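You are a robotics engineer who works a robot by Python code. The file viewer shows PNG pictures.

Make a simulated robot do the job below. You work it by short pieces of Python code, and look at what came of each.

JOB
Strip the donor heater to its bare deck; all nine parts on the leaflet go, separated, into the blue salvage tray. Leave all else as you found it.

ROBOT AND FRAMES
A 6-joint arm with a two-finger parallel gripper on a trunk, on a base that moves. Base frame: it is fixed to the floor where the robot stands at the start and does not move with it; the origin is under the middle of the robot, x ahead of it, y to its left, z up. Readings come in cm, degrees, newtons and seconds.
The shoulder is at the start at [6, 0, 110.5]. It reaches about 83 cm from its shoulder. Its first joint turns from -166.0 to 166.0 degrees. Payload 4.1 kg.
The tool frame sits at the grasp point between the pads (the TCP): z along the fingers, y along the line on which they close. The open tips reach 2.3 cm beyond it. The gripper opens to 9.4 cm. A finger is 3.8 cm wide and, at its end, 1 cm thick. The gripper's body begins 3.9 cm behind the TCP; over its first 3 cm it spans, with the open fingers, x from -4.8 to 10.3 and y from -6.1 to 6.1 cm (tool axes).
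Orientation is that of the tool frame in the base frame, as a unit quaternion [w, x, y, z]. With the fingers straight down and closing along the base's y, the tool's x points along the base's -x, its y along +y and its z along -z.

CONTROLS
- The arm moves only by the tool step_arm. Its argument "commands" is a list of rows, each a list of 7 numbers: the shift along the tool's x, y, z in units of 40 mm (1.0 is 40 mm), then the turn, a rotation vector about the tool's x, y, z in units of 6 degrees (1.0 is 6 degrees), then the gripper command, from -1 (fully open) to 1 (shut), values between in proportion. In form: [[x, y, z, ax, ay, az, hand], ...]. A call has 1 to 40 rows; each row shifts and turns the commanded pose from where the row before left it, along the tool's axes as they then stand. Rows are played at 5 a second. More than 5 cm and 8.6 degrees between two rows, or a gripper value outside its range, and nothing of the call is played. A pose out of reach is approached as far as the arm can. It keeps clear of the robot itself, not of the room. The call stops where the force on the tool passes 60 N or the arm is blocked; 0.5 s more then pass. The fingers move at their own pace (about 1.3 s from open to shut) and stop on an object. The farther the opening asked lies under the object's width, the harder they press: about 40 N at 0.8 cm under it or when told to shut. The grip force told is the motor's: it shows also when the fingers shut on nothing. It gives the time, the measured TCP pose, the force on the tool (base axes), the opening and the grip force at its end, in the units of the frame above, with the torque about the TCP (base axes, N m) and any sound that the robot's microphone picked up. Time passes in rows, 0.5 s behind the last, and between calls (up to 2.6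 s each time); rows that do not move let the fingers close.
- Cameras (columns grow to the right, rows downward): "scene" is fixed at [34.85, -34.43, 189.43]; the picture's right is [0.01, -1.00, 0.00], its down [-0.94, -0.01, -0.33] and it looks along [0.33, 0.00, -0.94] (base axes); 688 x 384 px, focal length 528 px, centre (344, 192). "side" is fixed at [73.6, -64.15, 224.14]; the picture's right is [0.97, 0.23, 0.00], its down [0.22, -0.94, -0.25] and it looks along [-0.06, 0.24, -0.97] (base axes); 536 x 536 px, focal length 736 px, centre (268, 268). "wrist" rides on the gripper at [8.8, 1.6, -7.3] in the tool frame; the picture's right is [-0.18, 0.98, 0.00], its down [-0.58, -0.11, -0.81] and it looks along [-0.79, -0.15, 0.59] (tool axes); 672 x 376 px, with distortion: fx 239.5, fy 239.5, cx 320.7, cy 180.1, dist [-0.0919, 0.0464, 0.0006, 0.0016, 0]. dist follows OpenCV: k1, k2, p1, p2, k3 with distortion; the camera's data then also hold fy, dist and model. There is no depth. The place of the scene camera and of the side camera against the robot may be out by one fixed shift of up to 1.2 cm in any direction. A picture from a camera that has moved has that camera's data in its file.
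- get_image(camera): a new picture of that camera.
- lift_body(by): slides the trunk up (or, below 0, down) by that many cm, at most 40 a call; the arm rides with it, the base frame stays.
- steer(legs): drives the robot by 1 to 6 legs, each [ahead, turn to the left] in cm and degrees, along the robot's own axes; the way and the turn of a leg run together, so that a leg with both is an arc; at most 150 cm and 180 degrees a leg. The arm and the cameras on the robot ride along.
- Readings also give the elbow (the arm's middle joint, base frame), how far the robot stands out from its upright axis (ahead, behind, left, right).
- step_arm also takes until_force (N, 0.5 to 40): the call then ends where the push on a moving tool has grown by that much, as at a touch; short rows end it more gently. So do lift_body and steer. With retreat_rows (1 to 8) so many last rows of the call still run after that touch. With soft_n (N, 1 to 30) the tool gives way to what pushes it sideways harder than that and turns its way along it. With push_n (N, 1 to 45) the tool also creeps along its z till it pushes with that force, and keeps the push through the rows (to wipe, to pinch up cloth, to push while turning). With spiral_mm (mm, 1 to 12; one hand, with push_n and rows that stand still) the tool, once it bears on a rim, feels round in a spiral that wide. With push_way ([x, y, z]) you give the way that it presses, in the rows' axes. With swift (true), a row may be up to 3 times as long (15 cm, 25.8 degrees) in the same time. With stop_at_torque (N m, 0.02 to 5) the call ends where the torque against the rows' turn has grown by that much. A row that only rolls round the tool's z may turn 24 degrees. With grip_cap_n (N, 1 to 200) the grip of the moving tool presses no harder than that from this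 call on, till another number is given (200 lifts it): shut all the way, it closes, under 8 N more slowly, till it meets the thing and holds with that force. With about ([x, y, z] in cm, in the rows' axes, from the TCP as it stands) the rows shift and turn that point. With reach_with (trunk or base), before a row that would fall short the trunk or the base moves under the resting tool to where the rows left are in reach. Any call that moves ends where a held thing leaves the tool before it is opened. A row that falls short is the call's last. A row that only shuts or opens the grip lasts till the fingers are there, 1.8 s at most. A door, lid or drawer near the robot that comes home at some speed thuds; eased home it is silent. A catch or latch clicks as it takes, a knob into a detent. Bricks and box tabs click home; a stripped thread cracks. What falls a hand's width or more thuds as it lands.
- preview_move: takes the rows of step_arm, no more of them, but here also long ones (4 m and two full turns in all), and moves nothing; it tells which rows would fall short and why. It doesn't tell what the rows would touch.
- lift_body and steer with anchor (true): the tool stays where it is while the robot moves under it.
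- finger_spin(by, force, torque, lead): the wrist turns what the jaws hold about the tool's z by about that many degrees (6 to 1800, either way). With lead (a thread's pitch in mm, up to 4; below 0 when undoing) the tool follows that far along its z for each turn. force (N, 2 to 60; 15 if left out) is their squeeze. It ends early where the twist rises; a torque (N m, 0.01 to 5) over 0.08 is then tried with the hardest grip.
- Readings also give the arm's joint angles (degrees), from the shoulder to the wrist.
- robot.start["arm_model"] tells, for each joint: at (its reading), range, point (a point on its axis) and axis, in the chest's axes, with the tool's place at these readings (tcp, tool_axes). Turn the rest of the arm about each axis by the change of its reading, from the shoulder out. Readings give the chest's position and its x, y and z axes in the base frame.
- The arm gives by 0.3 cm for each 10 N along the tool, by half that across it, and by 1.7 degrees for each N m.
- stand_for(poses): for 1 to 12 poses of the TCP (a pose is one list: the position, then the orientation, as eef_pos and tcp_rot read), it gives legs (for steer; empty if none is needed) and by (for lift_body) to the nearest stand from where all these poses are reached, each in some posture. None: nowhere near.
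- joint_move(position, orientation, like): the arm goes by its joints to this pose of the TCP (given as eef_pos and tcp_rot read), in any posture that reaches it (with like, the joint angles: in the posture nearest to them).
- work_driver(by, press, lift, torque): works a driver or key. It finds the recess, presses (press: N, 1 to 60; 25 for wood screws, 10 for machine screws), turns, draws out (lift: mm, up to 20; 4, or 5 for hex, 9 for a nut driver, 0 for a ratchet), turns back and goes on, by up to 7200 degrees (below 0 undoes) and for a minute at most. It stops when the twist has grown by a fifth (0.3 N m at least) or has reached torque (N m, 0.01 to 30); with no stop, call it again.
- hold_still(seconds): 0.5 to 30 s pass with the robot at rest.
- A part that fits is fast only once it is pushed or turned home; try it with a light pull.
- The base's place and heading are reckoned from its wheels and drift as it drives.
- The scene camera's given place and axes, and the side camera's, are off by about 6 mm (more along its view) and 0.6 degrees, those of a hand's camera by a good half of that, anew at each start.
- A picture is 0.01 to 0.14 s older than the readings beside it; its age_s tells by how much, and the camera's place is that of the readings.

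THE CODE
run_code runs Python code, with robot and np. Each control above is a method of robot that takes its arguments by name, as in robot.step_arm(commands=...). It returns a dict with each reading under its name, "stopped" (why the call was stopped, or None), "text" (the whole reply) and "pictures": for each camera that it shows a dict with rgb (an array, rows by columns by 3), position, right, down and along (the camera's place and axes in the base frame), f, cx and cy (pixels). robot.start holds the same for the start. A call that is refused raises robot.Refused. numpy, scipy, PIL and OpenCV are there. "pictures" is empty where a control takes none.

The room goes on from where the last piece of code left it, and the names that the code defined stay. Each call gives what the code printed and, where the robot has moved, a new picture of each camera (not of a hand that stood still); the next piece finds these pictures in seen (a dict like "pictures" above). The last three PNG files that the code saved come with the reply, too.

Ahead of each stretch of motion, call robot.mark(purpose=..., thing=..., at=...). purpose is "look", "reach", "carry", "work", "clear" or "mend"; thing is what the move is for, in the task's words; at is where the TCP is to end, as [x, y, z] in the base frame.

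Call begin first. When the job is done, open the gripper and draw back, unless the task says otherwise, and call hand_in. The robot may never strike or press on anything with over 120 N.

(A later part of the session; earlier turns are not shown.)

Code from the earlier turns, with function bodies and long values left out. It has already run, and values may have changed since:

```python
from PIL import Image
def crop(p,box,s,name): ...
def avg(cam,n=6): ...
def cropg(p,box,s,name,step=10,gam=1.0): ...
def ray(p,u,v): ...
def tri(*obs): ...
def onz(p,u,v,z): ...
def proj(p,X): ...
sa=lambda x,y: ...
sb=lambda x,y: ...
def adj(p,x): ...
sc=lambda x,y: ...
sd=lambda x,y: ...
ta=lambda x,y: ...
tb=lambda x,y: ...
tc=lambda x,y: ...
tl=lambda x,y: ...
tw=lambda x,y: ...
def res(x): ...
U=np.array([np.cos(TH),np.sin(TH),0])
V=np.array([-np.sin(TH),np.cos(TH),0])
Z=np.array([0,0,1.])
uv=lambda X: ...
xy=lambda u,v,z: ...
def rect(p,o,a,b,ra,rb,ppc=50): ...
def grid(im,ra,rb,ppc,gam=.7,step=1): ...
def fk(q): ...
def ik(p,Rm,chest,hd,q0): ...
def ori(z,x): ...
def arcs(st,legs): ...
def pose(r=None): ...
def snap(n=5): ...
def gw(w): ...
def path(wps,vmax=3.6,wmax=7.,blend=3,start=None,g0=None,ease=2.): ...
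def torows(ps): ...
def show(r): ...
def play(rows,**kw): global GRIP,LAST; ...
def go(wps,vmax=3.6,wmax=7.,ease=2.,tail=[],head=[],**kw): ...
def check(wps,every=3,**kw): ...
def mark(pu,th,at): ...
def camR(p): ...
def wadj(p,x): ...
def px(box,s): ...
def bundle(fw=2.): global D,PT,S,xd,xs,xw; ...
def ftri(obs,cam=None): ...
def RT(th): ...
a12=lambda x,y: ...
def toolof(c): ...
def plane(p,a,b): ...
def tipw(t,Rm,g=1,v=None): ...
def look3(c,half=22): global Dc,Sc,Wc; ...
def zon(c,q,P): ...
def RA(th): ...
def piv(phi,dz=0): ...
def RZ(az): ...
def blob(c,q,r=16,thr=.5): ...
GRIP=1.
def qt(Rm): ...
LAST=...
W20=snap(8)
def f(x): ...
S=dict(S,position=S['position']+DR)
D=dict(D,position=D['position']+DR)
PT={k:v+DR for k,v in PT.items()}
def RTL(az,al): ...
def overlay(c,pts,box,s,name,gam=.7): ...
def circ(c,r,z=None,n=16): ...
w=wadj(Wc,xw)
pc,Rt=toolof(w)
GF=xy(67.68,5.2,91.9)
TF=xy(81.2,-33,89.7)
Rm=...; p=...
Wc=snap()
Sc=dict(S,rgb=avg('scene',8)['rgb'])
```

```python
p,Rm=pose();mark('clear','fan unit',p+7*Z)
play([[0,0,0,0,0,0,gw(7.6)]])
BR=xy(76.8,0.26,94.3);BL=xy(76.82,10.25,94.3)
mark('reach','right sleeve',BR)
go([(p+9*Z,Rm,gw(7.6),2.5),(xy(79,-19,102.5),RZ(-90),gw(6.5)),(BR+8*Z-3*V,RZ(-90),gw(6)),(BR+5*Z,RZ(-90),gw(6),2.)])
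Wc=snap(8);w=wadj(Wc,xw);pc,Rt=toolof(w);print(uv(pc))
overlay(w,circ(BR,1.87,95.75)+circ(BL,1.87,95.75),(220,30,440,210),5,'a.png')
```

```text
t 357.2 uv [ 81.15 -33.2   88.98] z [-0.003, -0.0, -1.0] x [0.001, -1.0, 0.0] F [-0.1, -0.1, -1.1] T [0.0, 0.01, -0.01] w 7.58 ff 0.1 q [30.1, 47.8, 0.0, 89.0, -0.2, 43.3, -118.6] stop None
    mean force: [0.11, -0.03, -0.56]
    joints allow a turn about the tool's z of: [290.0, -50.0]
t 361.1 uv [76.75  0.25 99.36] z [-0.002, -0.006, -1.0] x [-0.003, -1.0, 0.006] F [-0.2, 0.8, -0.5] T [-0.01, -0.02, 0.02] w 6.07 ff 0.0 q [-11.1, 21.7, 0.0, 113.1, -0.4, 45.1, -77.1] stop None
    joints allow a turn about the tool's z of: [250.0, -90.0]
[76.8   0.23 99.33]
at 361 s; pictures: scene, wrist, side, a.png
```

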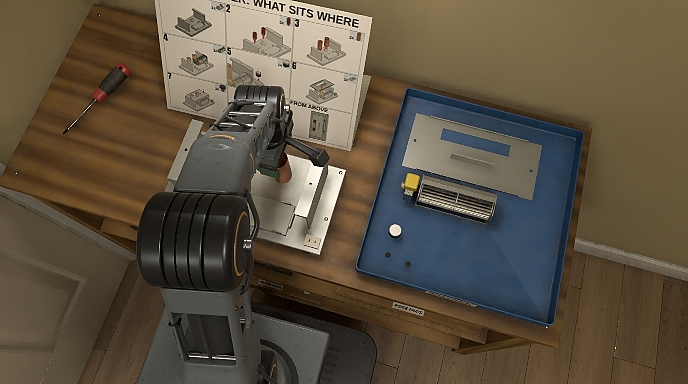

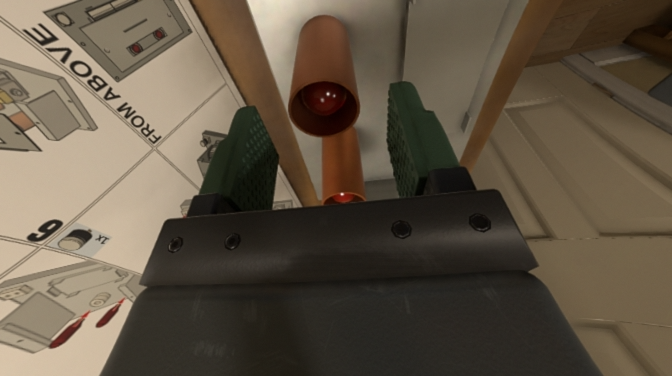

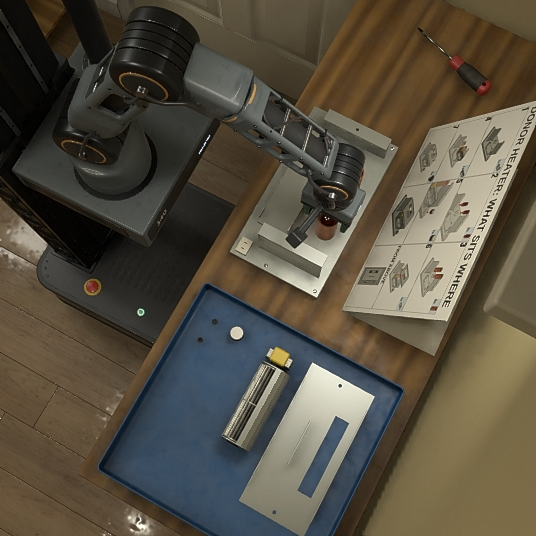

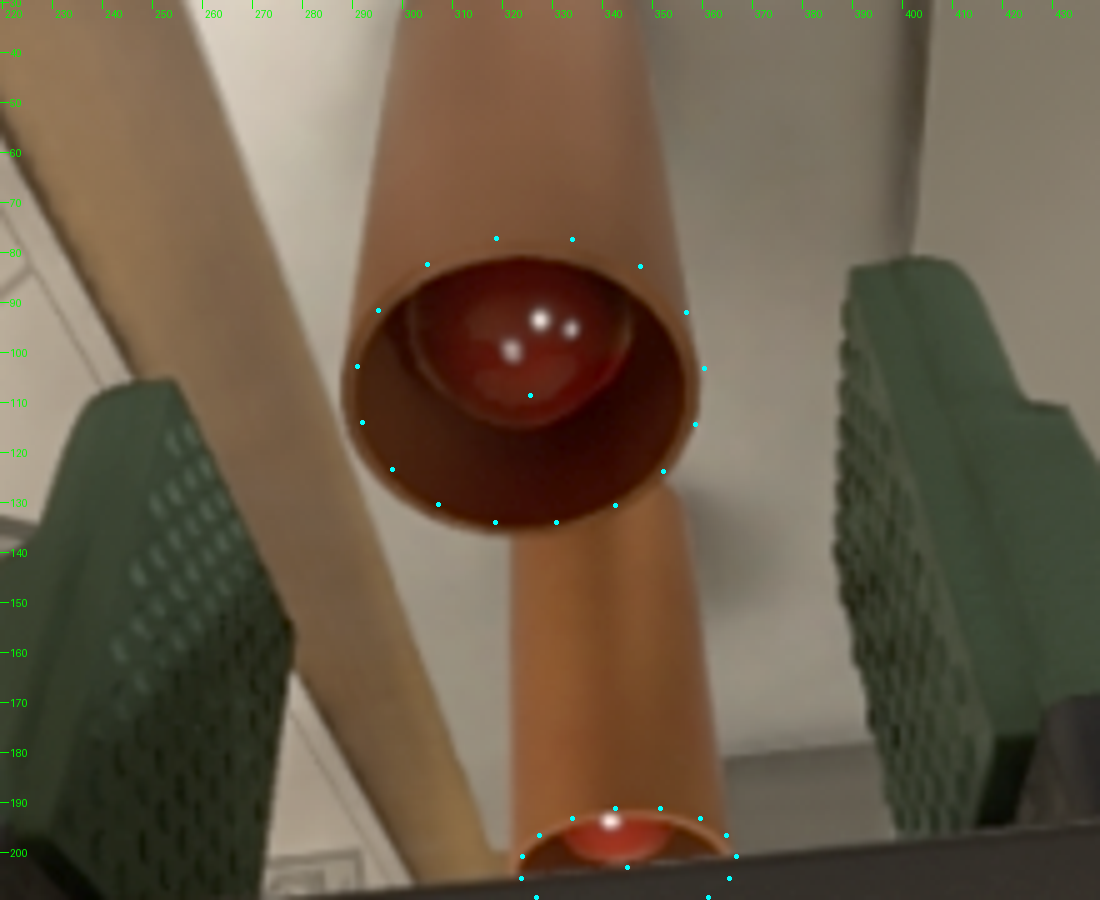

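```python
q=px((220,30),5);X=onz(w,*q(520,402),95.78);print(uv(X))
BR=np.r_[X[:2],94.3];p,Rm=pose()
go([(p+BR-pc,RZ(-90),gw(5.2))],vmax=1.2,ease=1.5)
play([[0,0,0,0,0,0,1.]],grip_cap_n=12)
p,Rm=pose();mark('work','right sleeve',p+10*Z)
go([(p+1.5*Z,Rm,1,.3),(p+9*Z,Rm,1,.5)],ease=.5,until_force=10)
Wc=snap(8);cropg(Wc,(220,0,440,210),4,'a.png',gam=.7)
Sc=dict(S,rgb=avg('scene',8)['rgb']);Dc=dict(D,rgb=avg('side',8)['rgb'])
cropg(Sc,(230,110,330,200),8,'b.png');cropg(Dc,(290,160,380,250),8,'c.png')
```

```text
[76.92  0.3  95.78]
t 362.6 uv [76.7   0.37 94.27] z [0.006, 0.008, -1.0] x [-0.0, -1.0, -0.008] F [0.1, 0.1, 0.6] T [0.01, -0.01, -0.03] w 5.18 ff 0.1 q [-10.9, 27.9, 0.0, 114.3, 0.5, 37.3, -78.0] stop None
    joints allow a turn about the tool's z of: [250.0, -90.0]
t 364.2 uv [76.7   0.39 94.26] z [0.006, 0.008, -1.0] x [-0.0, -1.0, -0.008] F [0.3, 0.0, 0.1] T [0.0, 0.03, -0.01] w 3.89 ff 8.4 q [-11.0, 28.0, 0.0, 114.3, 0.5, 37.3, -77.9] stop None
    mean force: [0.11, -0.18, 0.38]
    joints allow a turn about the tool's z of: [250.0, -90.0]
t 368.8 uv [ 76.87   0.32 103.26] z [0.008, 0.007, -1.0] x [-0.003, -1.0, -0.007] F [-0.7, 0.7, -0.4] T [-0.01, 0.01, 0.05] w 3.89 ff 8.0 q [-10.7, 17.5, 0.0, 111.2, 0.4, 50.9, -78.0] stop None
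    joints allow a turn about the tool's z of: [250.0, -90.0]
at 369 s; pictures: scene, wrist, side, a.png, b.png, c.png
```

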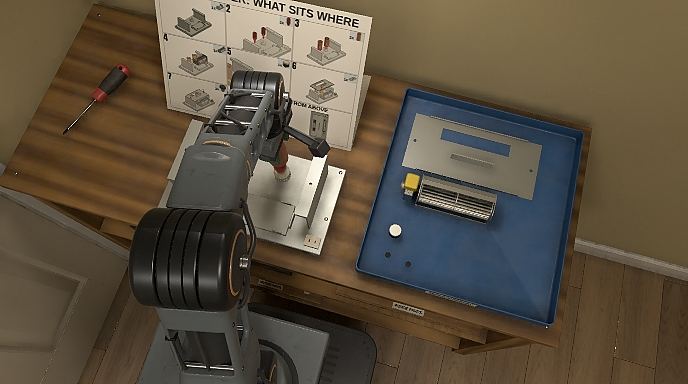

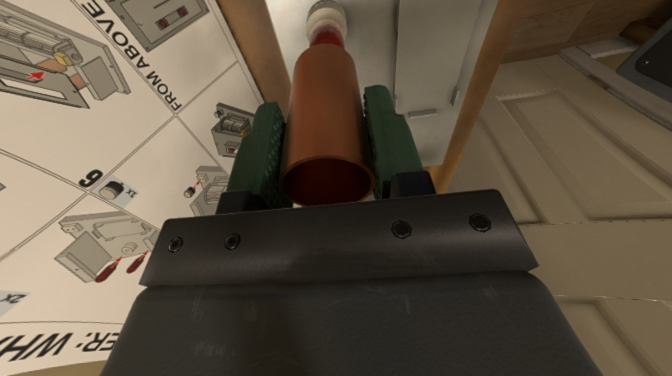

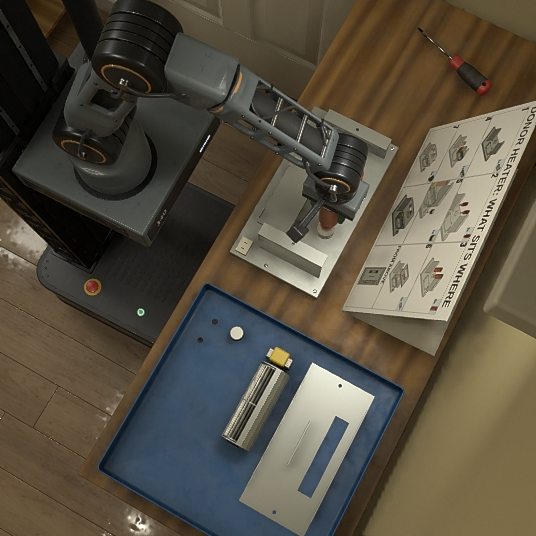

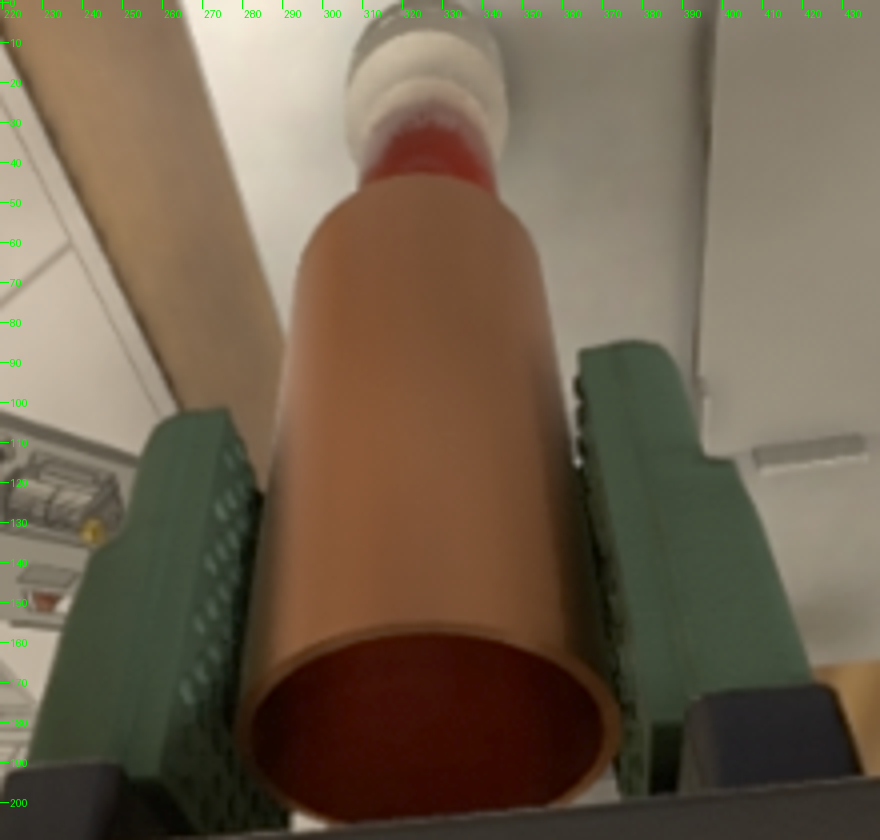

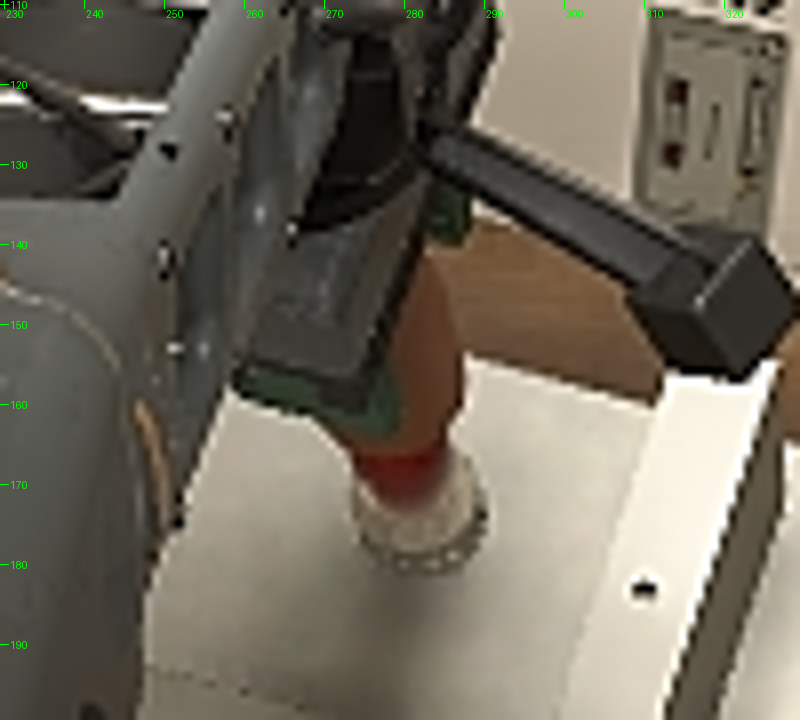

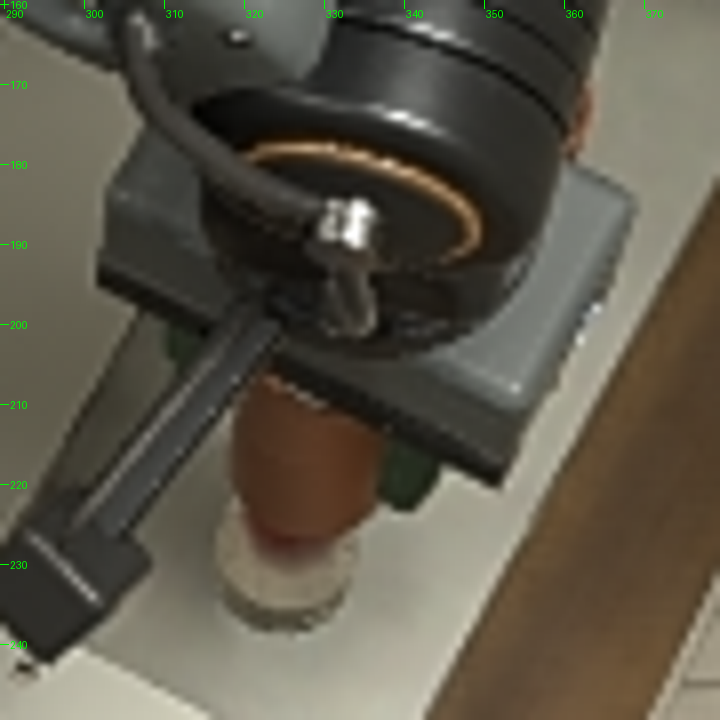

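```python
def put_sleeve(T,name):
    p,Rm=pose();mark('carry',name,T)
    go([(np.r_[p[:2],106.6],Rm,1,2.),(xy(77.5,-16,106.6),Rm,1),(T+9.5*Z+6*V,Rm,1),(T+5*Z,Rm,1),(T+1.2*Z,Rm,1,2.)],vmax=3.8)
    if not LAST['stopped']:
        p,Rm=pose();go([(p-2.6*Z,Rm,1)],vmax=.2,ease=.1,until_force=2.5)
put_sleeve(xy(79.5,-53.0,92.4),'right sleeve')
Wc=snap()
Sc=dict(S,rgb=avg('scene',8)['rgb']);Dc=dict(D,rgb=avg('side',8)['rgb'])
cropg(Sc,(210,125,310,195),10,'b.png');cropg(Dc,(295,155,375,245),10,'c.png')
a=PT['lfFR']-PT['lfFL'];a/=np.linalg.norm(a);b=PT['lfFR']-PT['lfTR'];b-=a*(a@b);b/=np.linalg.norm(b)
Image.fromarray(np.hstack([rect(c,PT['lfFL'],a,b,(13,29),(-28.5,-17.5),45) for c in(Sc,Dc)])).save('a.png')
```

```text
t 373.4 uv [ 79.65 -52.93  93.58] z [0.005, 0.006, -1.0] x [-0.0, -1.0, -0.006] F [0.4, -1.1, -0.1] T [0.0, -0.01, -0.02] w 3.89 ff 8.4 q [47.2, 63.7, 0.0, 49.1, 0.6, 67.2, -135.9] stop None
    joints allow a turn about the tool's z of: [300.0, -30.0]
t 375.9 uv [ 79.67 -53.    92.18] z [0.005, 0.006, -1.0] x [-0.0, -1.0, -0.006] F [0.5, 0.5, 0.9] T [0.01, 0.03, 0.02] w 3.89 ff 8.3 q [47.3, 65.0, 0.0, 49.1, 0.5, 65.9, -136.0] stop stopped in row 10: the force on the tool changed by as much as was asked; the commanded pose now lies on the row's line, as far along as the tool got
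    joints allow a turn about the tool's z of: [300.0, -30.0]
    stopped in row 10: the force on the tool changed by as much as was asked; the commanded pose now lies on the row's line, as far along as the tool got
at 376 s; pictures: scene, wrist, side, b.png, c.png, a.png
```

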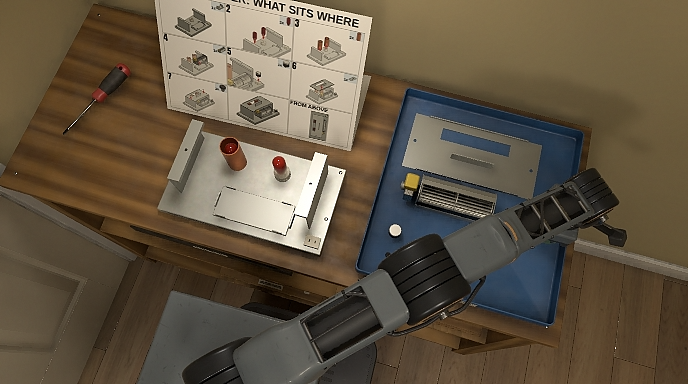

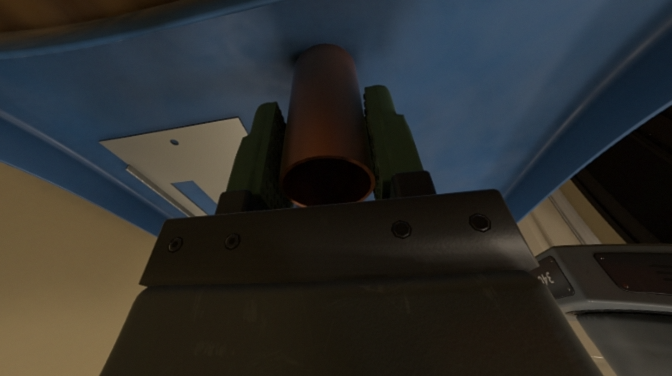

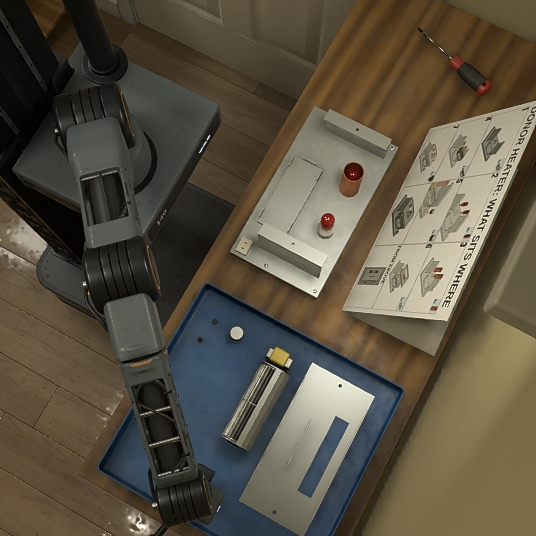

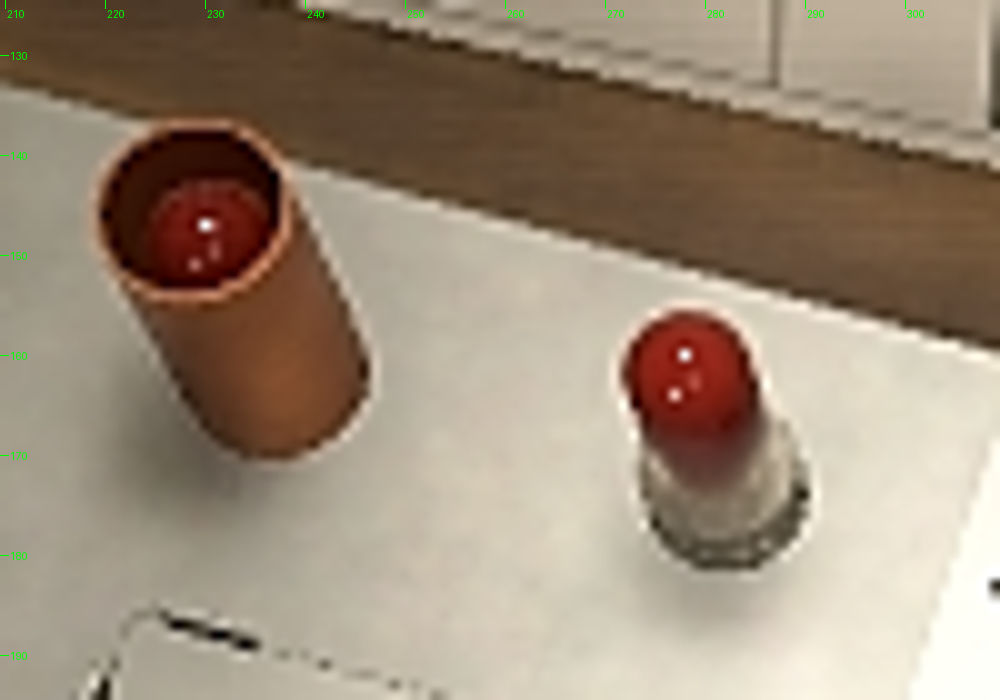

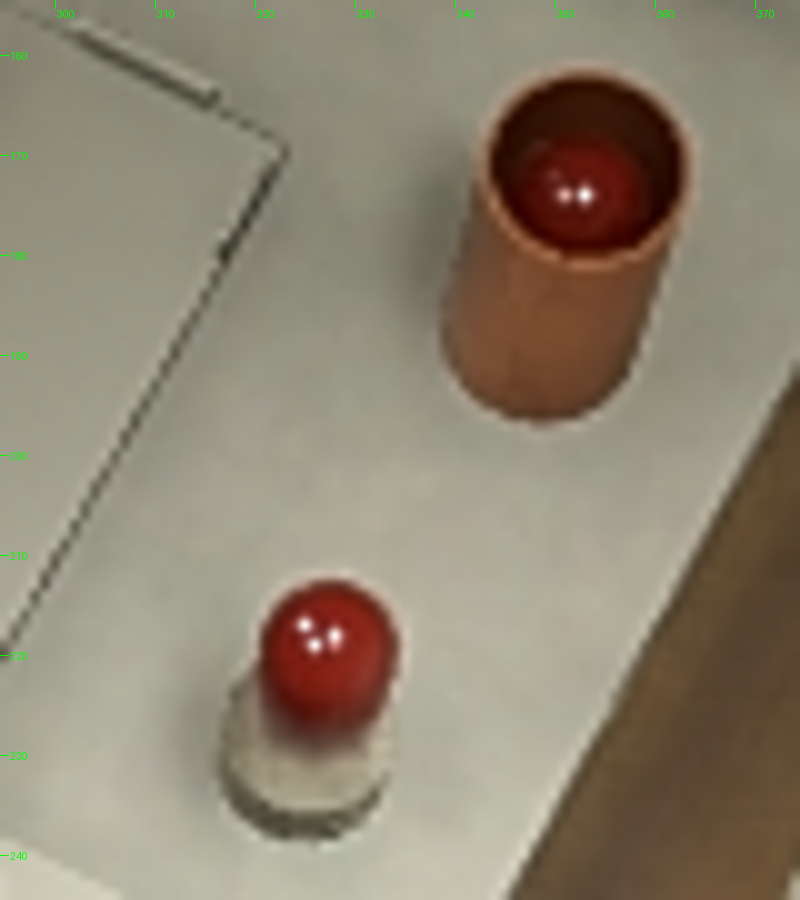

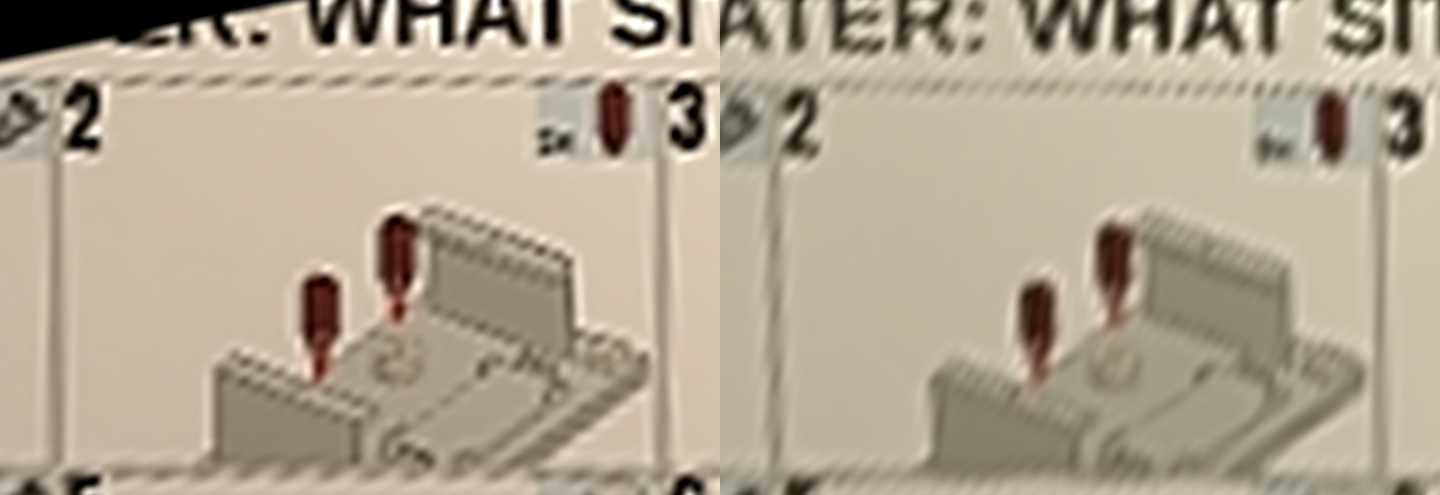

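```python
print('bulb',*[uv(x) if len(x)==3 else x for x in tri((S,*px((210,125),10)(689,377)),(D,*px((295,155),10)(330,650)))])
p,Rm=pose();mark('clear','right sleeve',p+6*Z)
play([[0,0,0,0,0,0,gw(5.8)]])
mark('reach','left sleeve',BL)
BL=xy(76.9,10.3,94.3)
go([(p+7*Z,Rm,None,2.5),(xy(78,-36,102),RZ(-90),gw(6)),(BL+8*Z-4*V,RZ(-90),gw(6)),(BL+5*Z,RZ(-90),gw(6),2.)],vmax=4.2)
Wc=snap(8);w=wadj(Wc,xw);pc,Rt=toolof(w);print(uv(pc))
overlay(w,circ(BL,1.92,95.78),(220,30,440,210),5,'a.png')
```

```text
bulb [76.81  0.32 93.94] [0.01 0.01]
t 376.7 uv [ 79.47 -52.9   92.2 ] z [0.005, 0.006, -1.0] x [-0.0, -1.0, -0.006] F [-0.5, 1.0, -0.3] T [0.04, 0.01, 0.0] w 5.78 ff 0.1 q [47.2, 64.8, 0.0, 49.6, 0.6, 65.7, -136.0] stop None
    mean force: [0.01, -0.12, 0.21]
    joints allow a turn about the tool's z of: [300.0, -30.0]
t 381.5 uv [76.81 10.22 99.13] z [0.0, -0.003, -1.0] x [-0.0, -1.0, 0.003] F [-0.2, 0.1, -0.2] T [0.02, -0.01, -0.01] w 6.1 ff 0.1 q [-23.4, 26.8, 0.0, 105.1, -0.1, 48.1, -65.0] stop None
    joints allow a turn about the tool's z of: [230.0, -100.0]
[77.01 10.2  99.25]
at 381 s; pictures: scene, wrist, side, a.png
```

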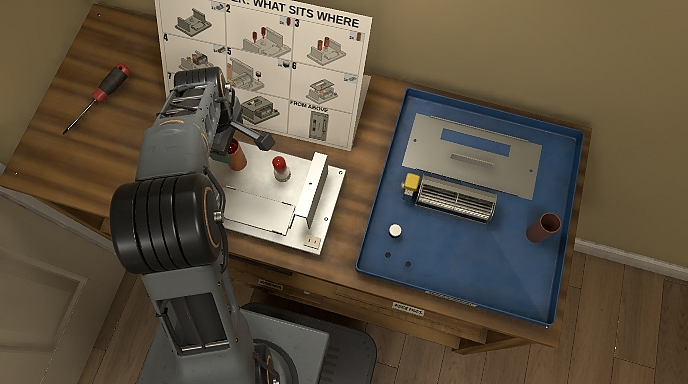

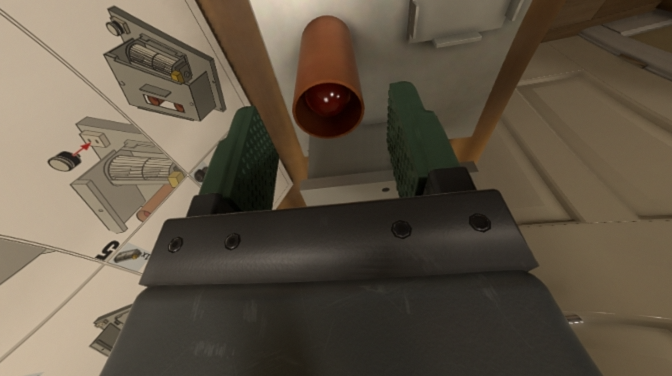

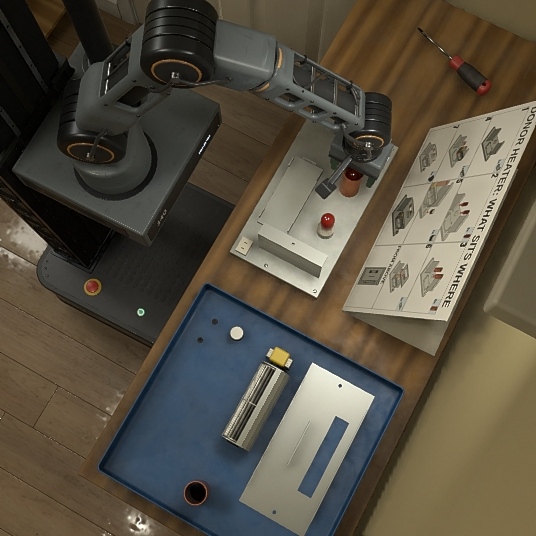

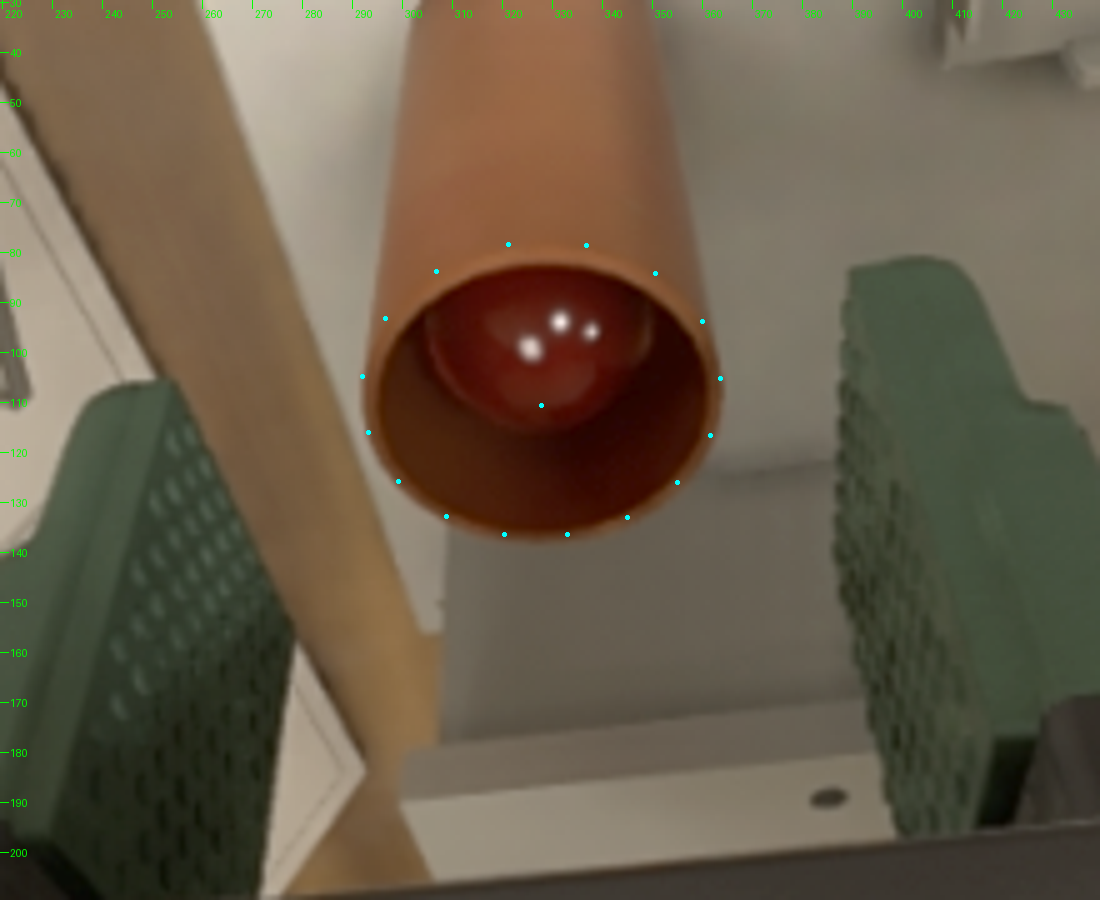

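```python
BL=xy(76.89,10.36,94.3);p,Rm=pose()
go([(p+BL-pc,RZ(-90),gw(5.2))],vmax=1.2,ease=1.5)
play([[0,0,0,0,0,0,1.]],grip_cap_n=12)
p,Rm=pose();mark('work','left sleeve',p+10*Z)
go([(p+1.5*Z,Rm,1,.4),(p+9*Z,Rm,1,.5)],ease=.5,until_force=10)
Wc=snap(4);cropg(Wc,(220,0,440,210),3,'a.png',gam=.7)
red=Wc['rgb'][33:39,320:331].astype(float).mean((0,1));print(red)
if not LAST['stopped'] and 3.5<LAST['gripper_width']<4.1 and red[0]>1.6*red[1]:
    T=xy(81.8,-47.4,92.2);p,Rm=pose();mark('carry','left sleeve',T)
    go([(np.r_[p[:2],106.6],Rm,1,2.),(xy(77.5,-16,106.6),Rm,1),(T+11*Z+5*V,Rm,1),(T+8*Z,Rm,1),(T+1.0*Z,Rm,1,2.2)],vmax=3.8)
    if not LAST['stopped']:
        p,Rm=pose();go([(p-2.2*Z,Rm,1)],vmax=.2,ease=.1,until_force=2.5)
```

```text
t 383.0 uv [76.93 10.24 94.25] z [-0.001, -0.004, -1.0] x [-0.0, -1.0, 0.004] F [0.6, 0.5, -0.1] T [-0.01, 0.0, 0.01] w 5.2 ff 0.1 q [-23.5, 32.7, 0.0, 106.1, 0.0, 41.3, -65.0] stop None
    joints allow a turn about the tool's z of: [230.0, -100.0]
t 384.6 uv [76.93 10.27 94.26] z [0.0, -0.003, -1.0] x [-0.0, -1.0, 0.003] F [0.0, 0.5, 0.2] T [-0.03, -0.01, -0.02] w 3.9 ff 7.9 q [-23.6, 32.6, 0.0, 106.1, -0.1, 41.3, -64.9] stop None
    mean force: [-0.25, -0.19, 0.08]
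    joints allow a turn about the tool's z of: [230.0, -100.0]
t 389.0 uv [ 76.81  10.3  103.28] z [0.0, -0.003, -1.0] x [-0.0, -1.0, 0.003] F [-0.5, -1.1, -0.8] T [0.03, -0.03, -0.02] w 3.9 ff 8.2 q [-23.6, 22.7, 0.0, 103.3, -0.1, 54.0, -64.9] stop None
    joints allow a turn about the tool's z of: [230.0, -100.0]
[82.91 21.74 13.65]
t 393.9 uv [ 81.92 -47.23  92.93] z [-0.001, -0.004, -1.0] x [-0.0, -1.0, 0.004] F [0.2, -0.2, -0.4] T [-0.03, 0.03, 0.03] w 3.9 ff 7.6 q [41.6, 58.6, 0.0, 60.1, -0.1, 61.2, -130.1] stop None
    joints allow a turn about the tool's z of: [300.0, -40.0]
t 395.8 uv [ 81.91 -47.27  92.17] z [0.0, -0.003, -1.0] x [-0.0, -1.0, 0.003] F [0.0, 1.3, 1.1] T [0.05, -0.05, 0.01] w 3.9 ff 8.0 q [41.7, 59.6, 0.0, 59.6, -0.1, 60.7, -130.2] stop stopped in row 7: the force on the tool changed by as much as was asked; the commanded pose now lies on the row's line, as far along as the tool got
    joints allow a turn about the tool's z of: [300.0, -40.0]
    stopped in row 7: the force on the tool changed by as much as was asked; the commanded pose now lies on the row's line, as far along as the tool got
at 396 s; pictures: scene, wrist, side, a.png
```

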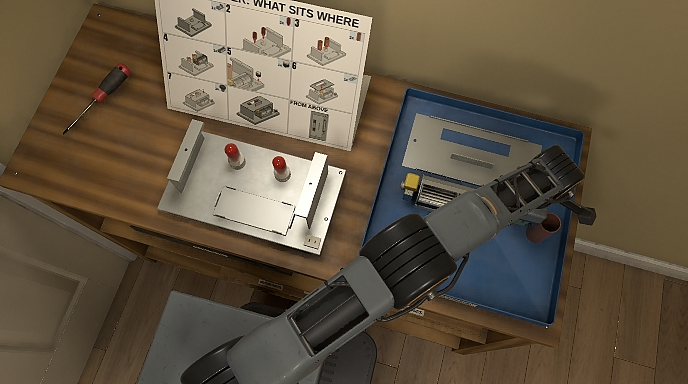

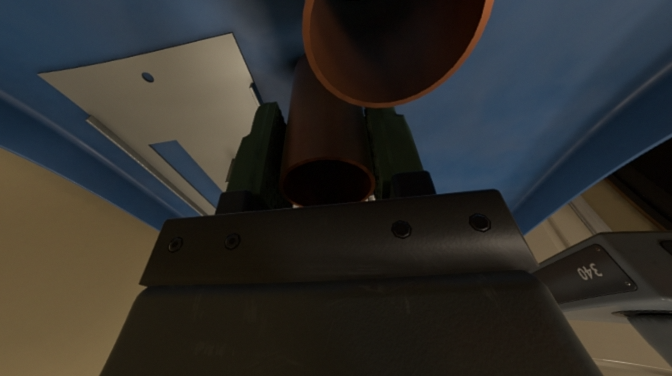

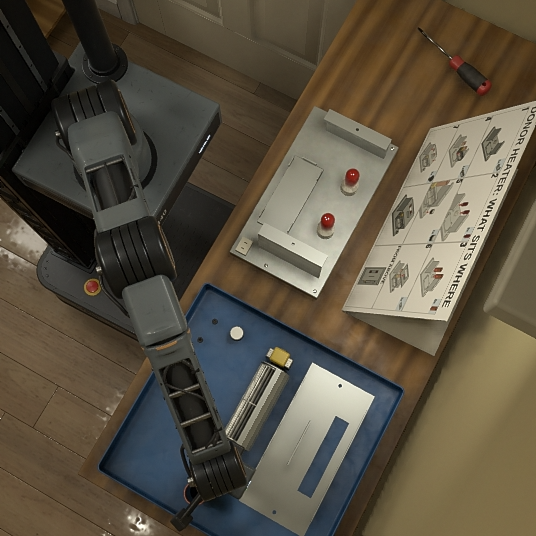

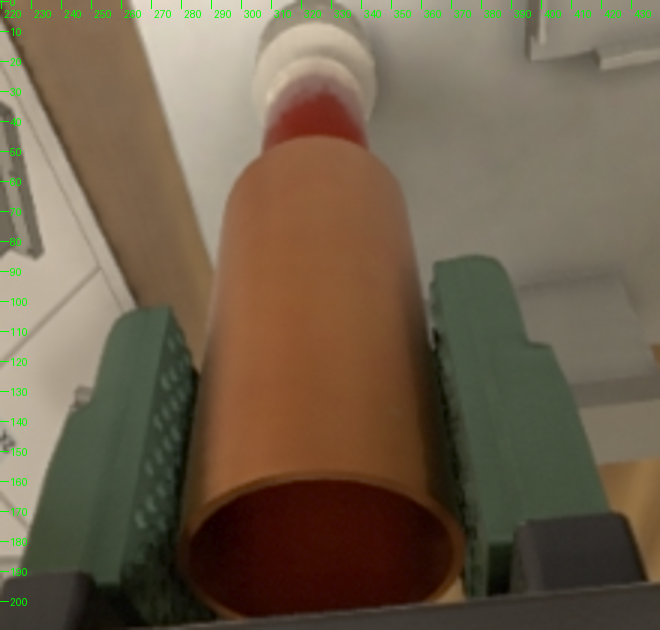

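```python
p,Rm=pose();mark('clear','left sleeve',p+6*Z)
play([[0,0,0,0,0,0,gw(5.5)]])
BR=xy(76.88,0.32,93.3)
mark('reach','right bulb',BR)
go([(p+7*Z,Rm,None,2.5),(xy(79,-33,102),RZ(-90),gw(5)),(BR+8.7*Z-5*V,RZ(-90),gw(4.8)),(BR+5.7*Z-1*V,RZ(-90),gw(4.8),2.)],vmax=4.2)
Wc=snap(10);w=wadj(Wc,xw);pc,Rt=toolof(w);print(uv(pc))
overlay(w,circ(BR,1.3,93.94)+circ(BR,1.7,87.3),(240,10,420,210),5,'a.png')
Image.fromarray(rect(wadj(W20,xw),PT['lfFL'],a,b,(13,29),(-28.5,-17.5),70)).save('b.png')
```

```text
t 396.5 uv [ 82.   -47.1   92.21] z [0.0, -0.003, -1.0] x [-0.0, -1.0, 0.003] F [-0.4, 0.9, 0.1] T [0.0, -0.01, 0.02] w 5.48 ff 0.1 q [41.7, 59.4, 0.0, 60.0, -0.1, 60.5, -130.1] stop None
    mean force: [0.19, 0.05, -0.01]
    joints allow a turn about the tool's z of: [300.0, -40.0]
t 400.6 uv [76.66 -0.97 99.2 ] z [-0.002, 0.007, -1.0] x [-0.003, -1.0, -0.007] F [-0.4, -0.3, 0.3] T [0.02, 0.0, 0.04] w 4.88 ff 0.0 q [-9.1, 21.4, 0.0, 113.7, 0.5, 44.8, -79.7] stop None
    joints allow a turn about the tool's z of: [250.0, -90.0]
[76.7  -0.95 99.12]
at 401 s; pictures: scene, wrist, side, a.png, b.png
```

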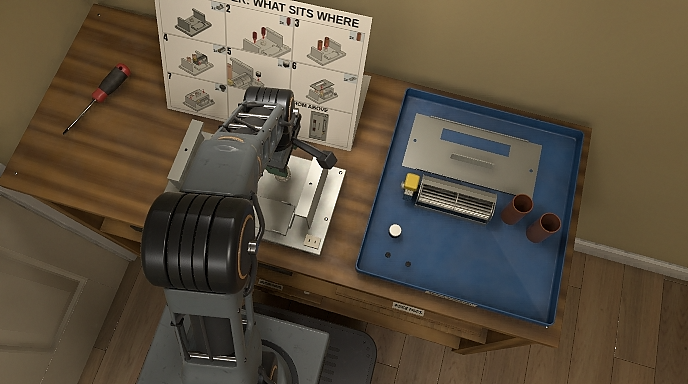

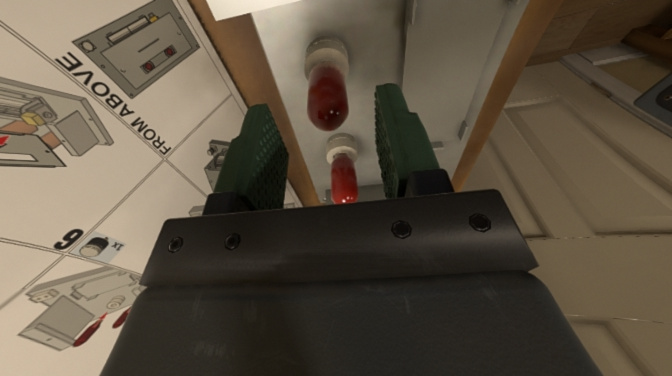

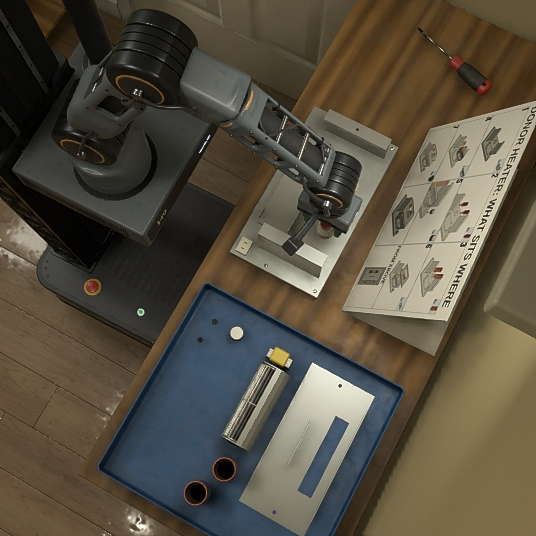

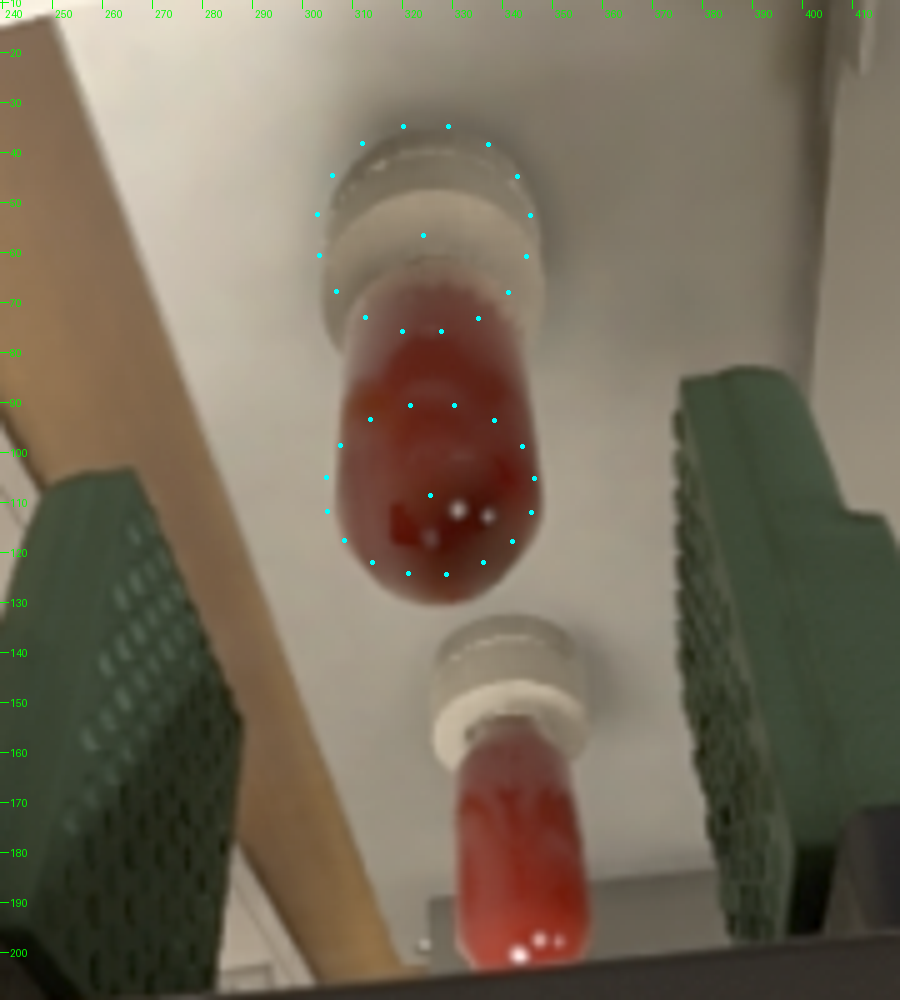

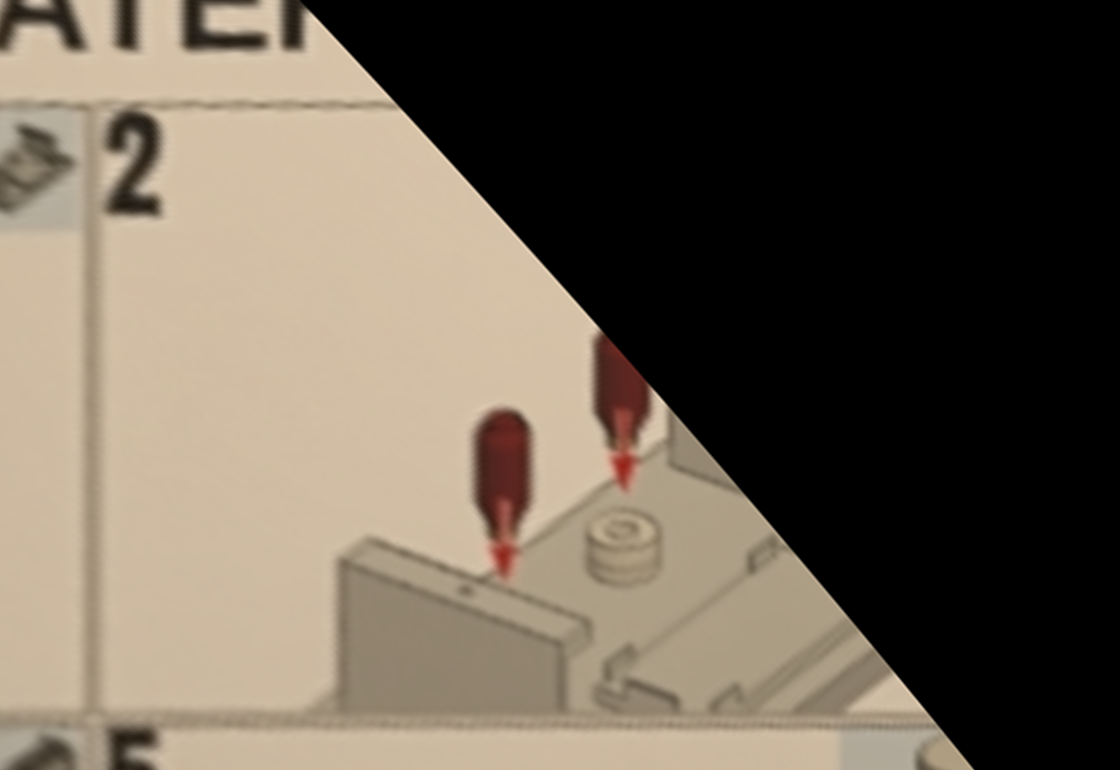

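```python
X=onz(w,*px((240,10),5)(439,499),93.94);print(uv(X))
BR=xy(76.79,0.33,93.3);p,Rm=pose();t=p+BR-pc
go([(t+4*Z,RZ(-90),gw(4.6)),(t,RZ(-90),gw(4.0))],vmax=1.2,ease=1.5)
Wc=snap(6);w=wadj(Wc,xw);pc,Rt=toolof(w);print(uv(pc))
overlay(w,circ(pc,1.3,93.94)+circ(pc,1.65,87.3),(240,10,420,210),4,'a.png')
```

```text
[76.78  0.4  93.94]
t 402.4 uv [76.99  0.24 93.37] z [0.0, -0.003, -1.0] x [0.007, -1.0, 0.003] F [0.0, 0.3, -0.6] T [0.0, 0.02, -0.02] w 3.97 ff 0.0 q [-10.9, 29.4, 0.0, 113.8, -0.3, 36.8, -77.8] stop None
    joints allow a turn about the tool's z of: [250.0, -90.0]
[77.09  0.18 93.4 ]
at 402 s; pictures: scene, wrist, side, a.png
```

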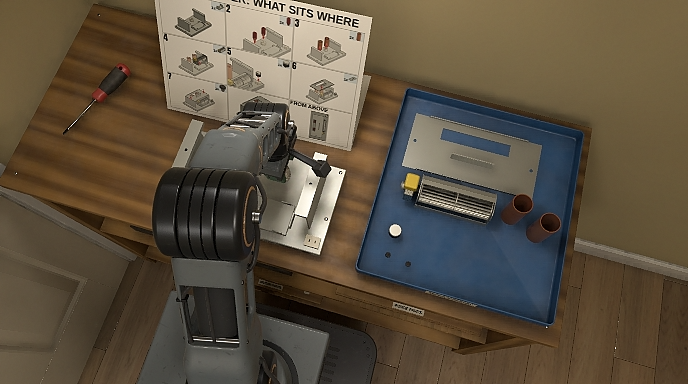

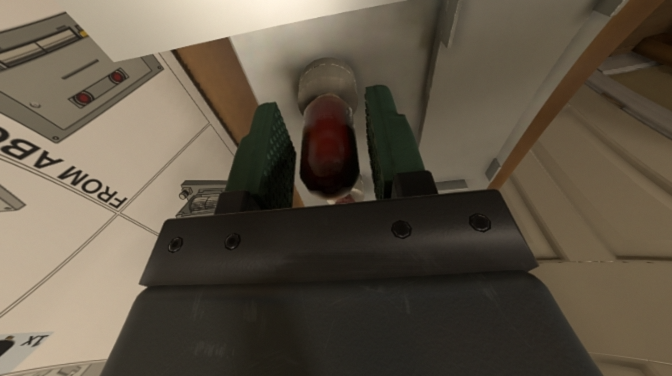

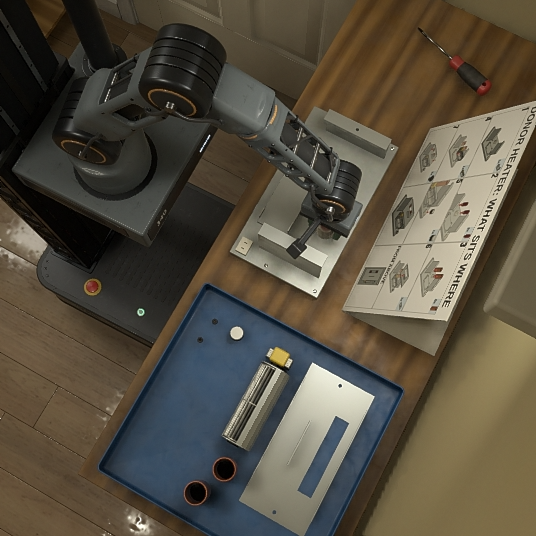

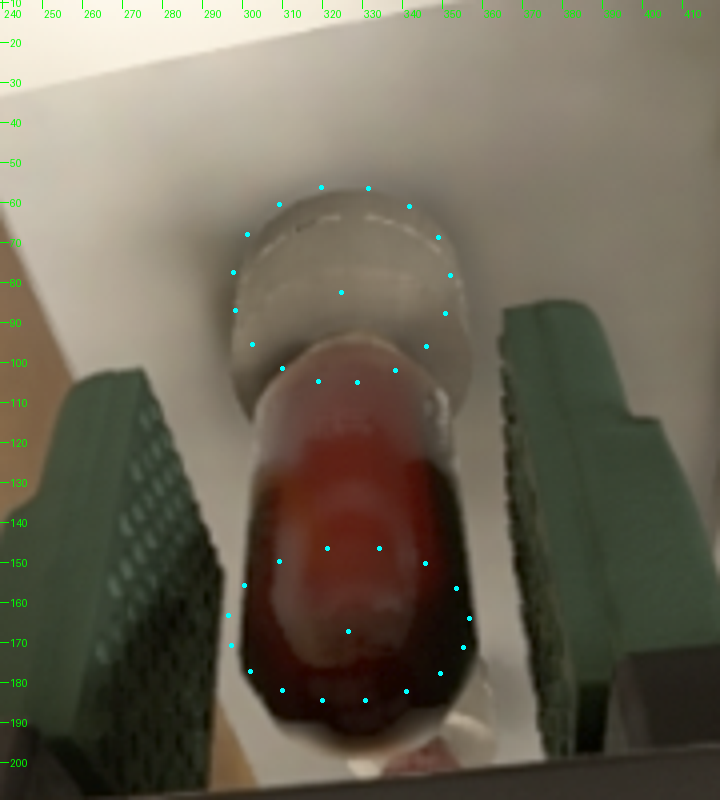

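```python
p,Rm=pose();mark('work','right bulb',p+1*Z)
play(torows([(p,Rm,GRIP),(p-.12*U+.06*V,Rm,gw(3.4))]),grip_cap_n=200)
LAST=robot.finger_spin(by=-1260,force=10,lead=-2.5);show(LAST)
Wc=snap(6);cropg(Wc,(240,10,420,210),4,'a.png',gam=.7)
```

```text
t 403.1 uv [76.67  0.5  93.49] z [0.0, -0.003, -1.0] x [0.007, -1.0, 0.003] F [0.3, -0.4, 1.0] T [0.01, 0.0, -0.05] w 3.38 ff 0.0 q [-11.2, 29.2, 0.0, 114.1, -0.3, 36.6, -77.6] stop None
    joints allow a turn about the tool's z of: [250.0, -90.0]
t 448.5 uv [76.82  0.35 94.5 ] z [-0.002, 0.012, -1.0] x [0.952, -0.307, -0.005] F [-0.2, 0.7, -0.3] T [-0.02, 0.03, -0.04] w 2.52 ff 10.4 q [-10.6, 27.7, 0.0, 113.9, 1.0, 38.2, -150.9] stop it has come off its thread and is still held
    fingers rolled: -971.0
    strokes: 7
    stopped: it has come off its thread and is still held
at 449 s; pictures: scene, wrist, side, a.png
```

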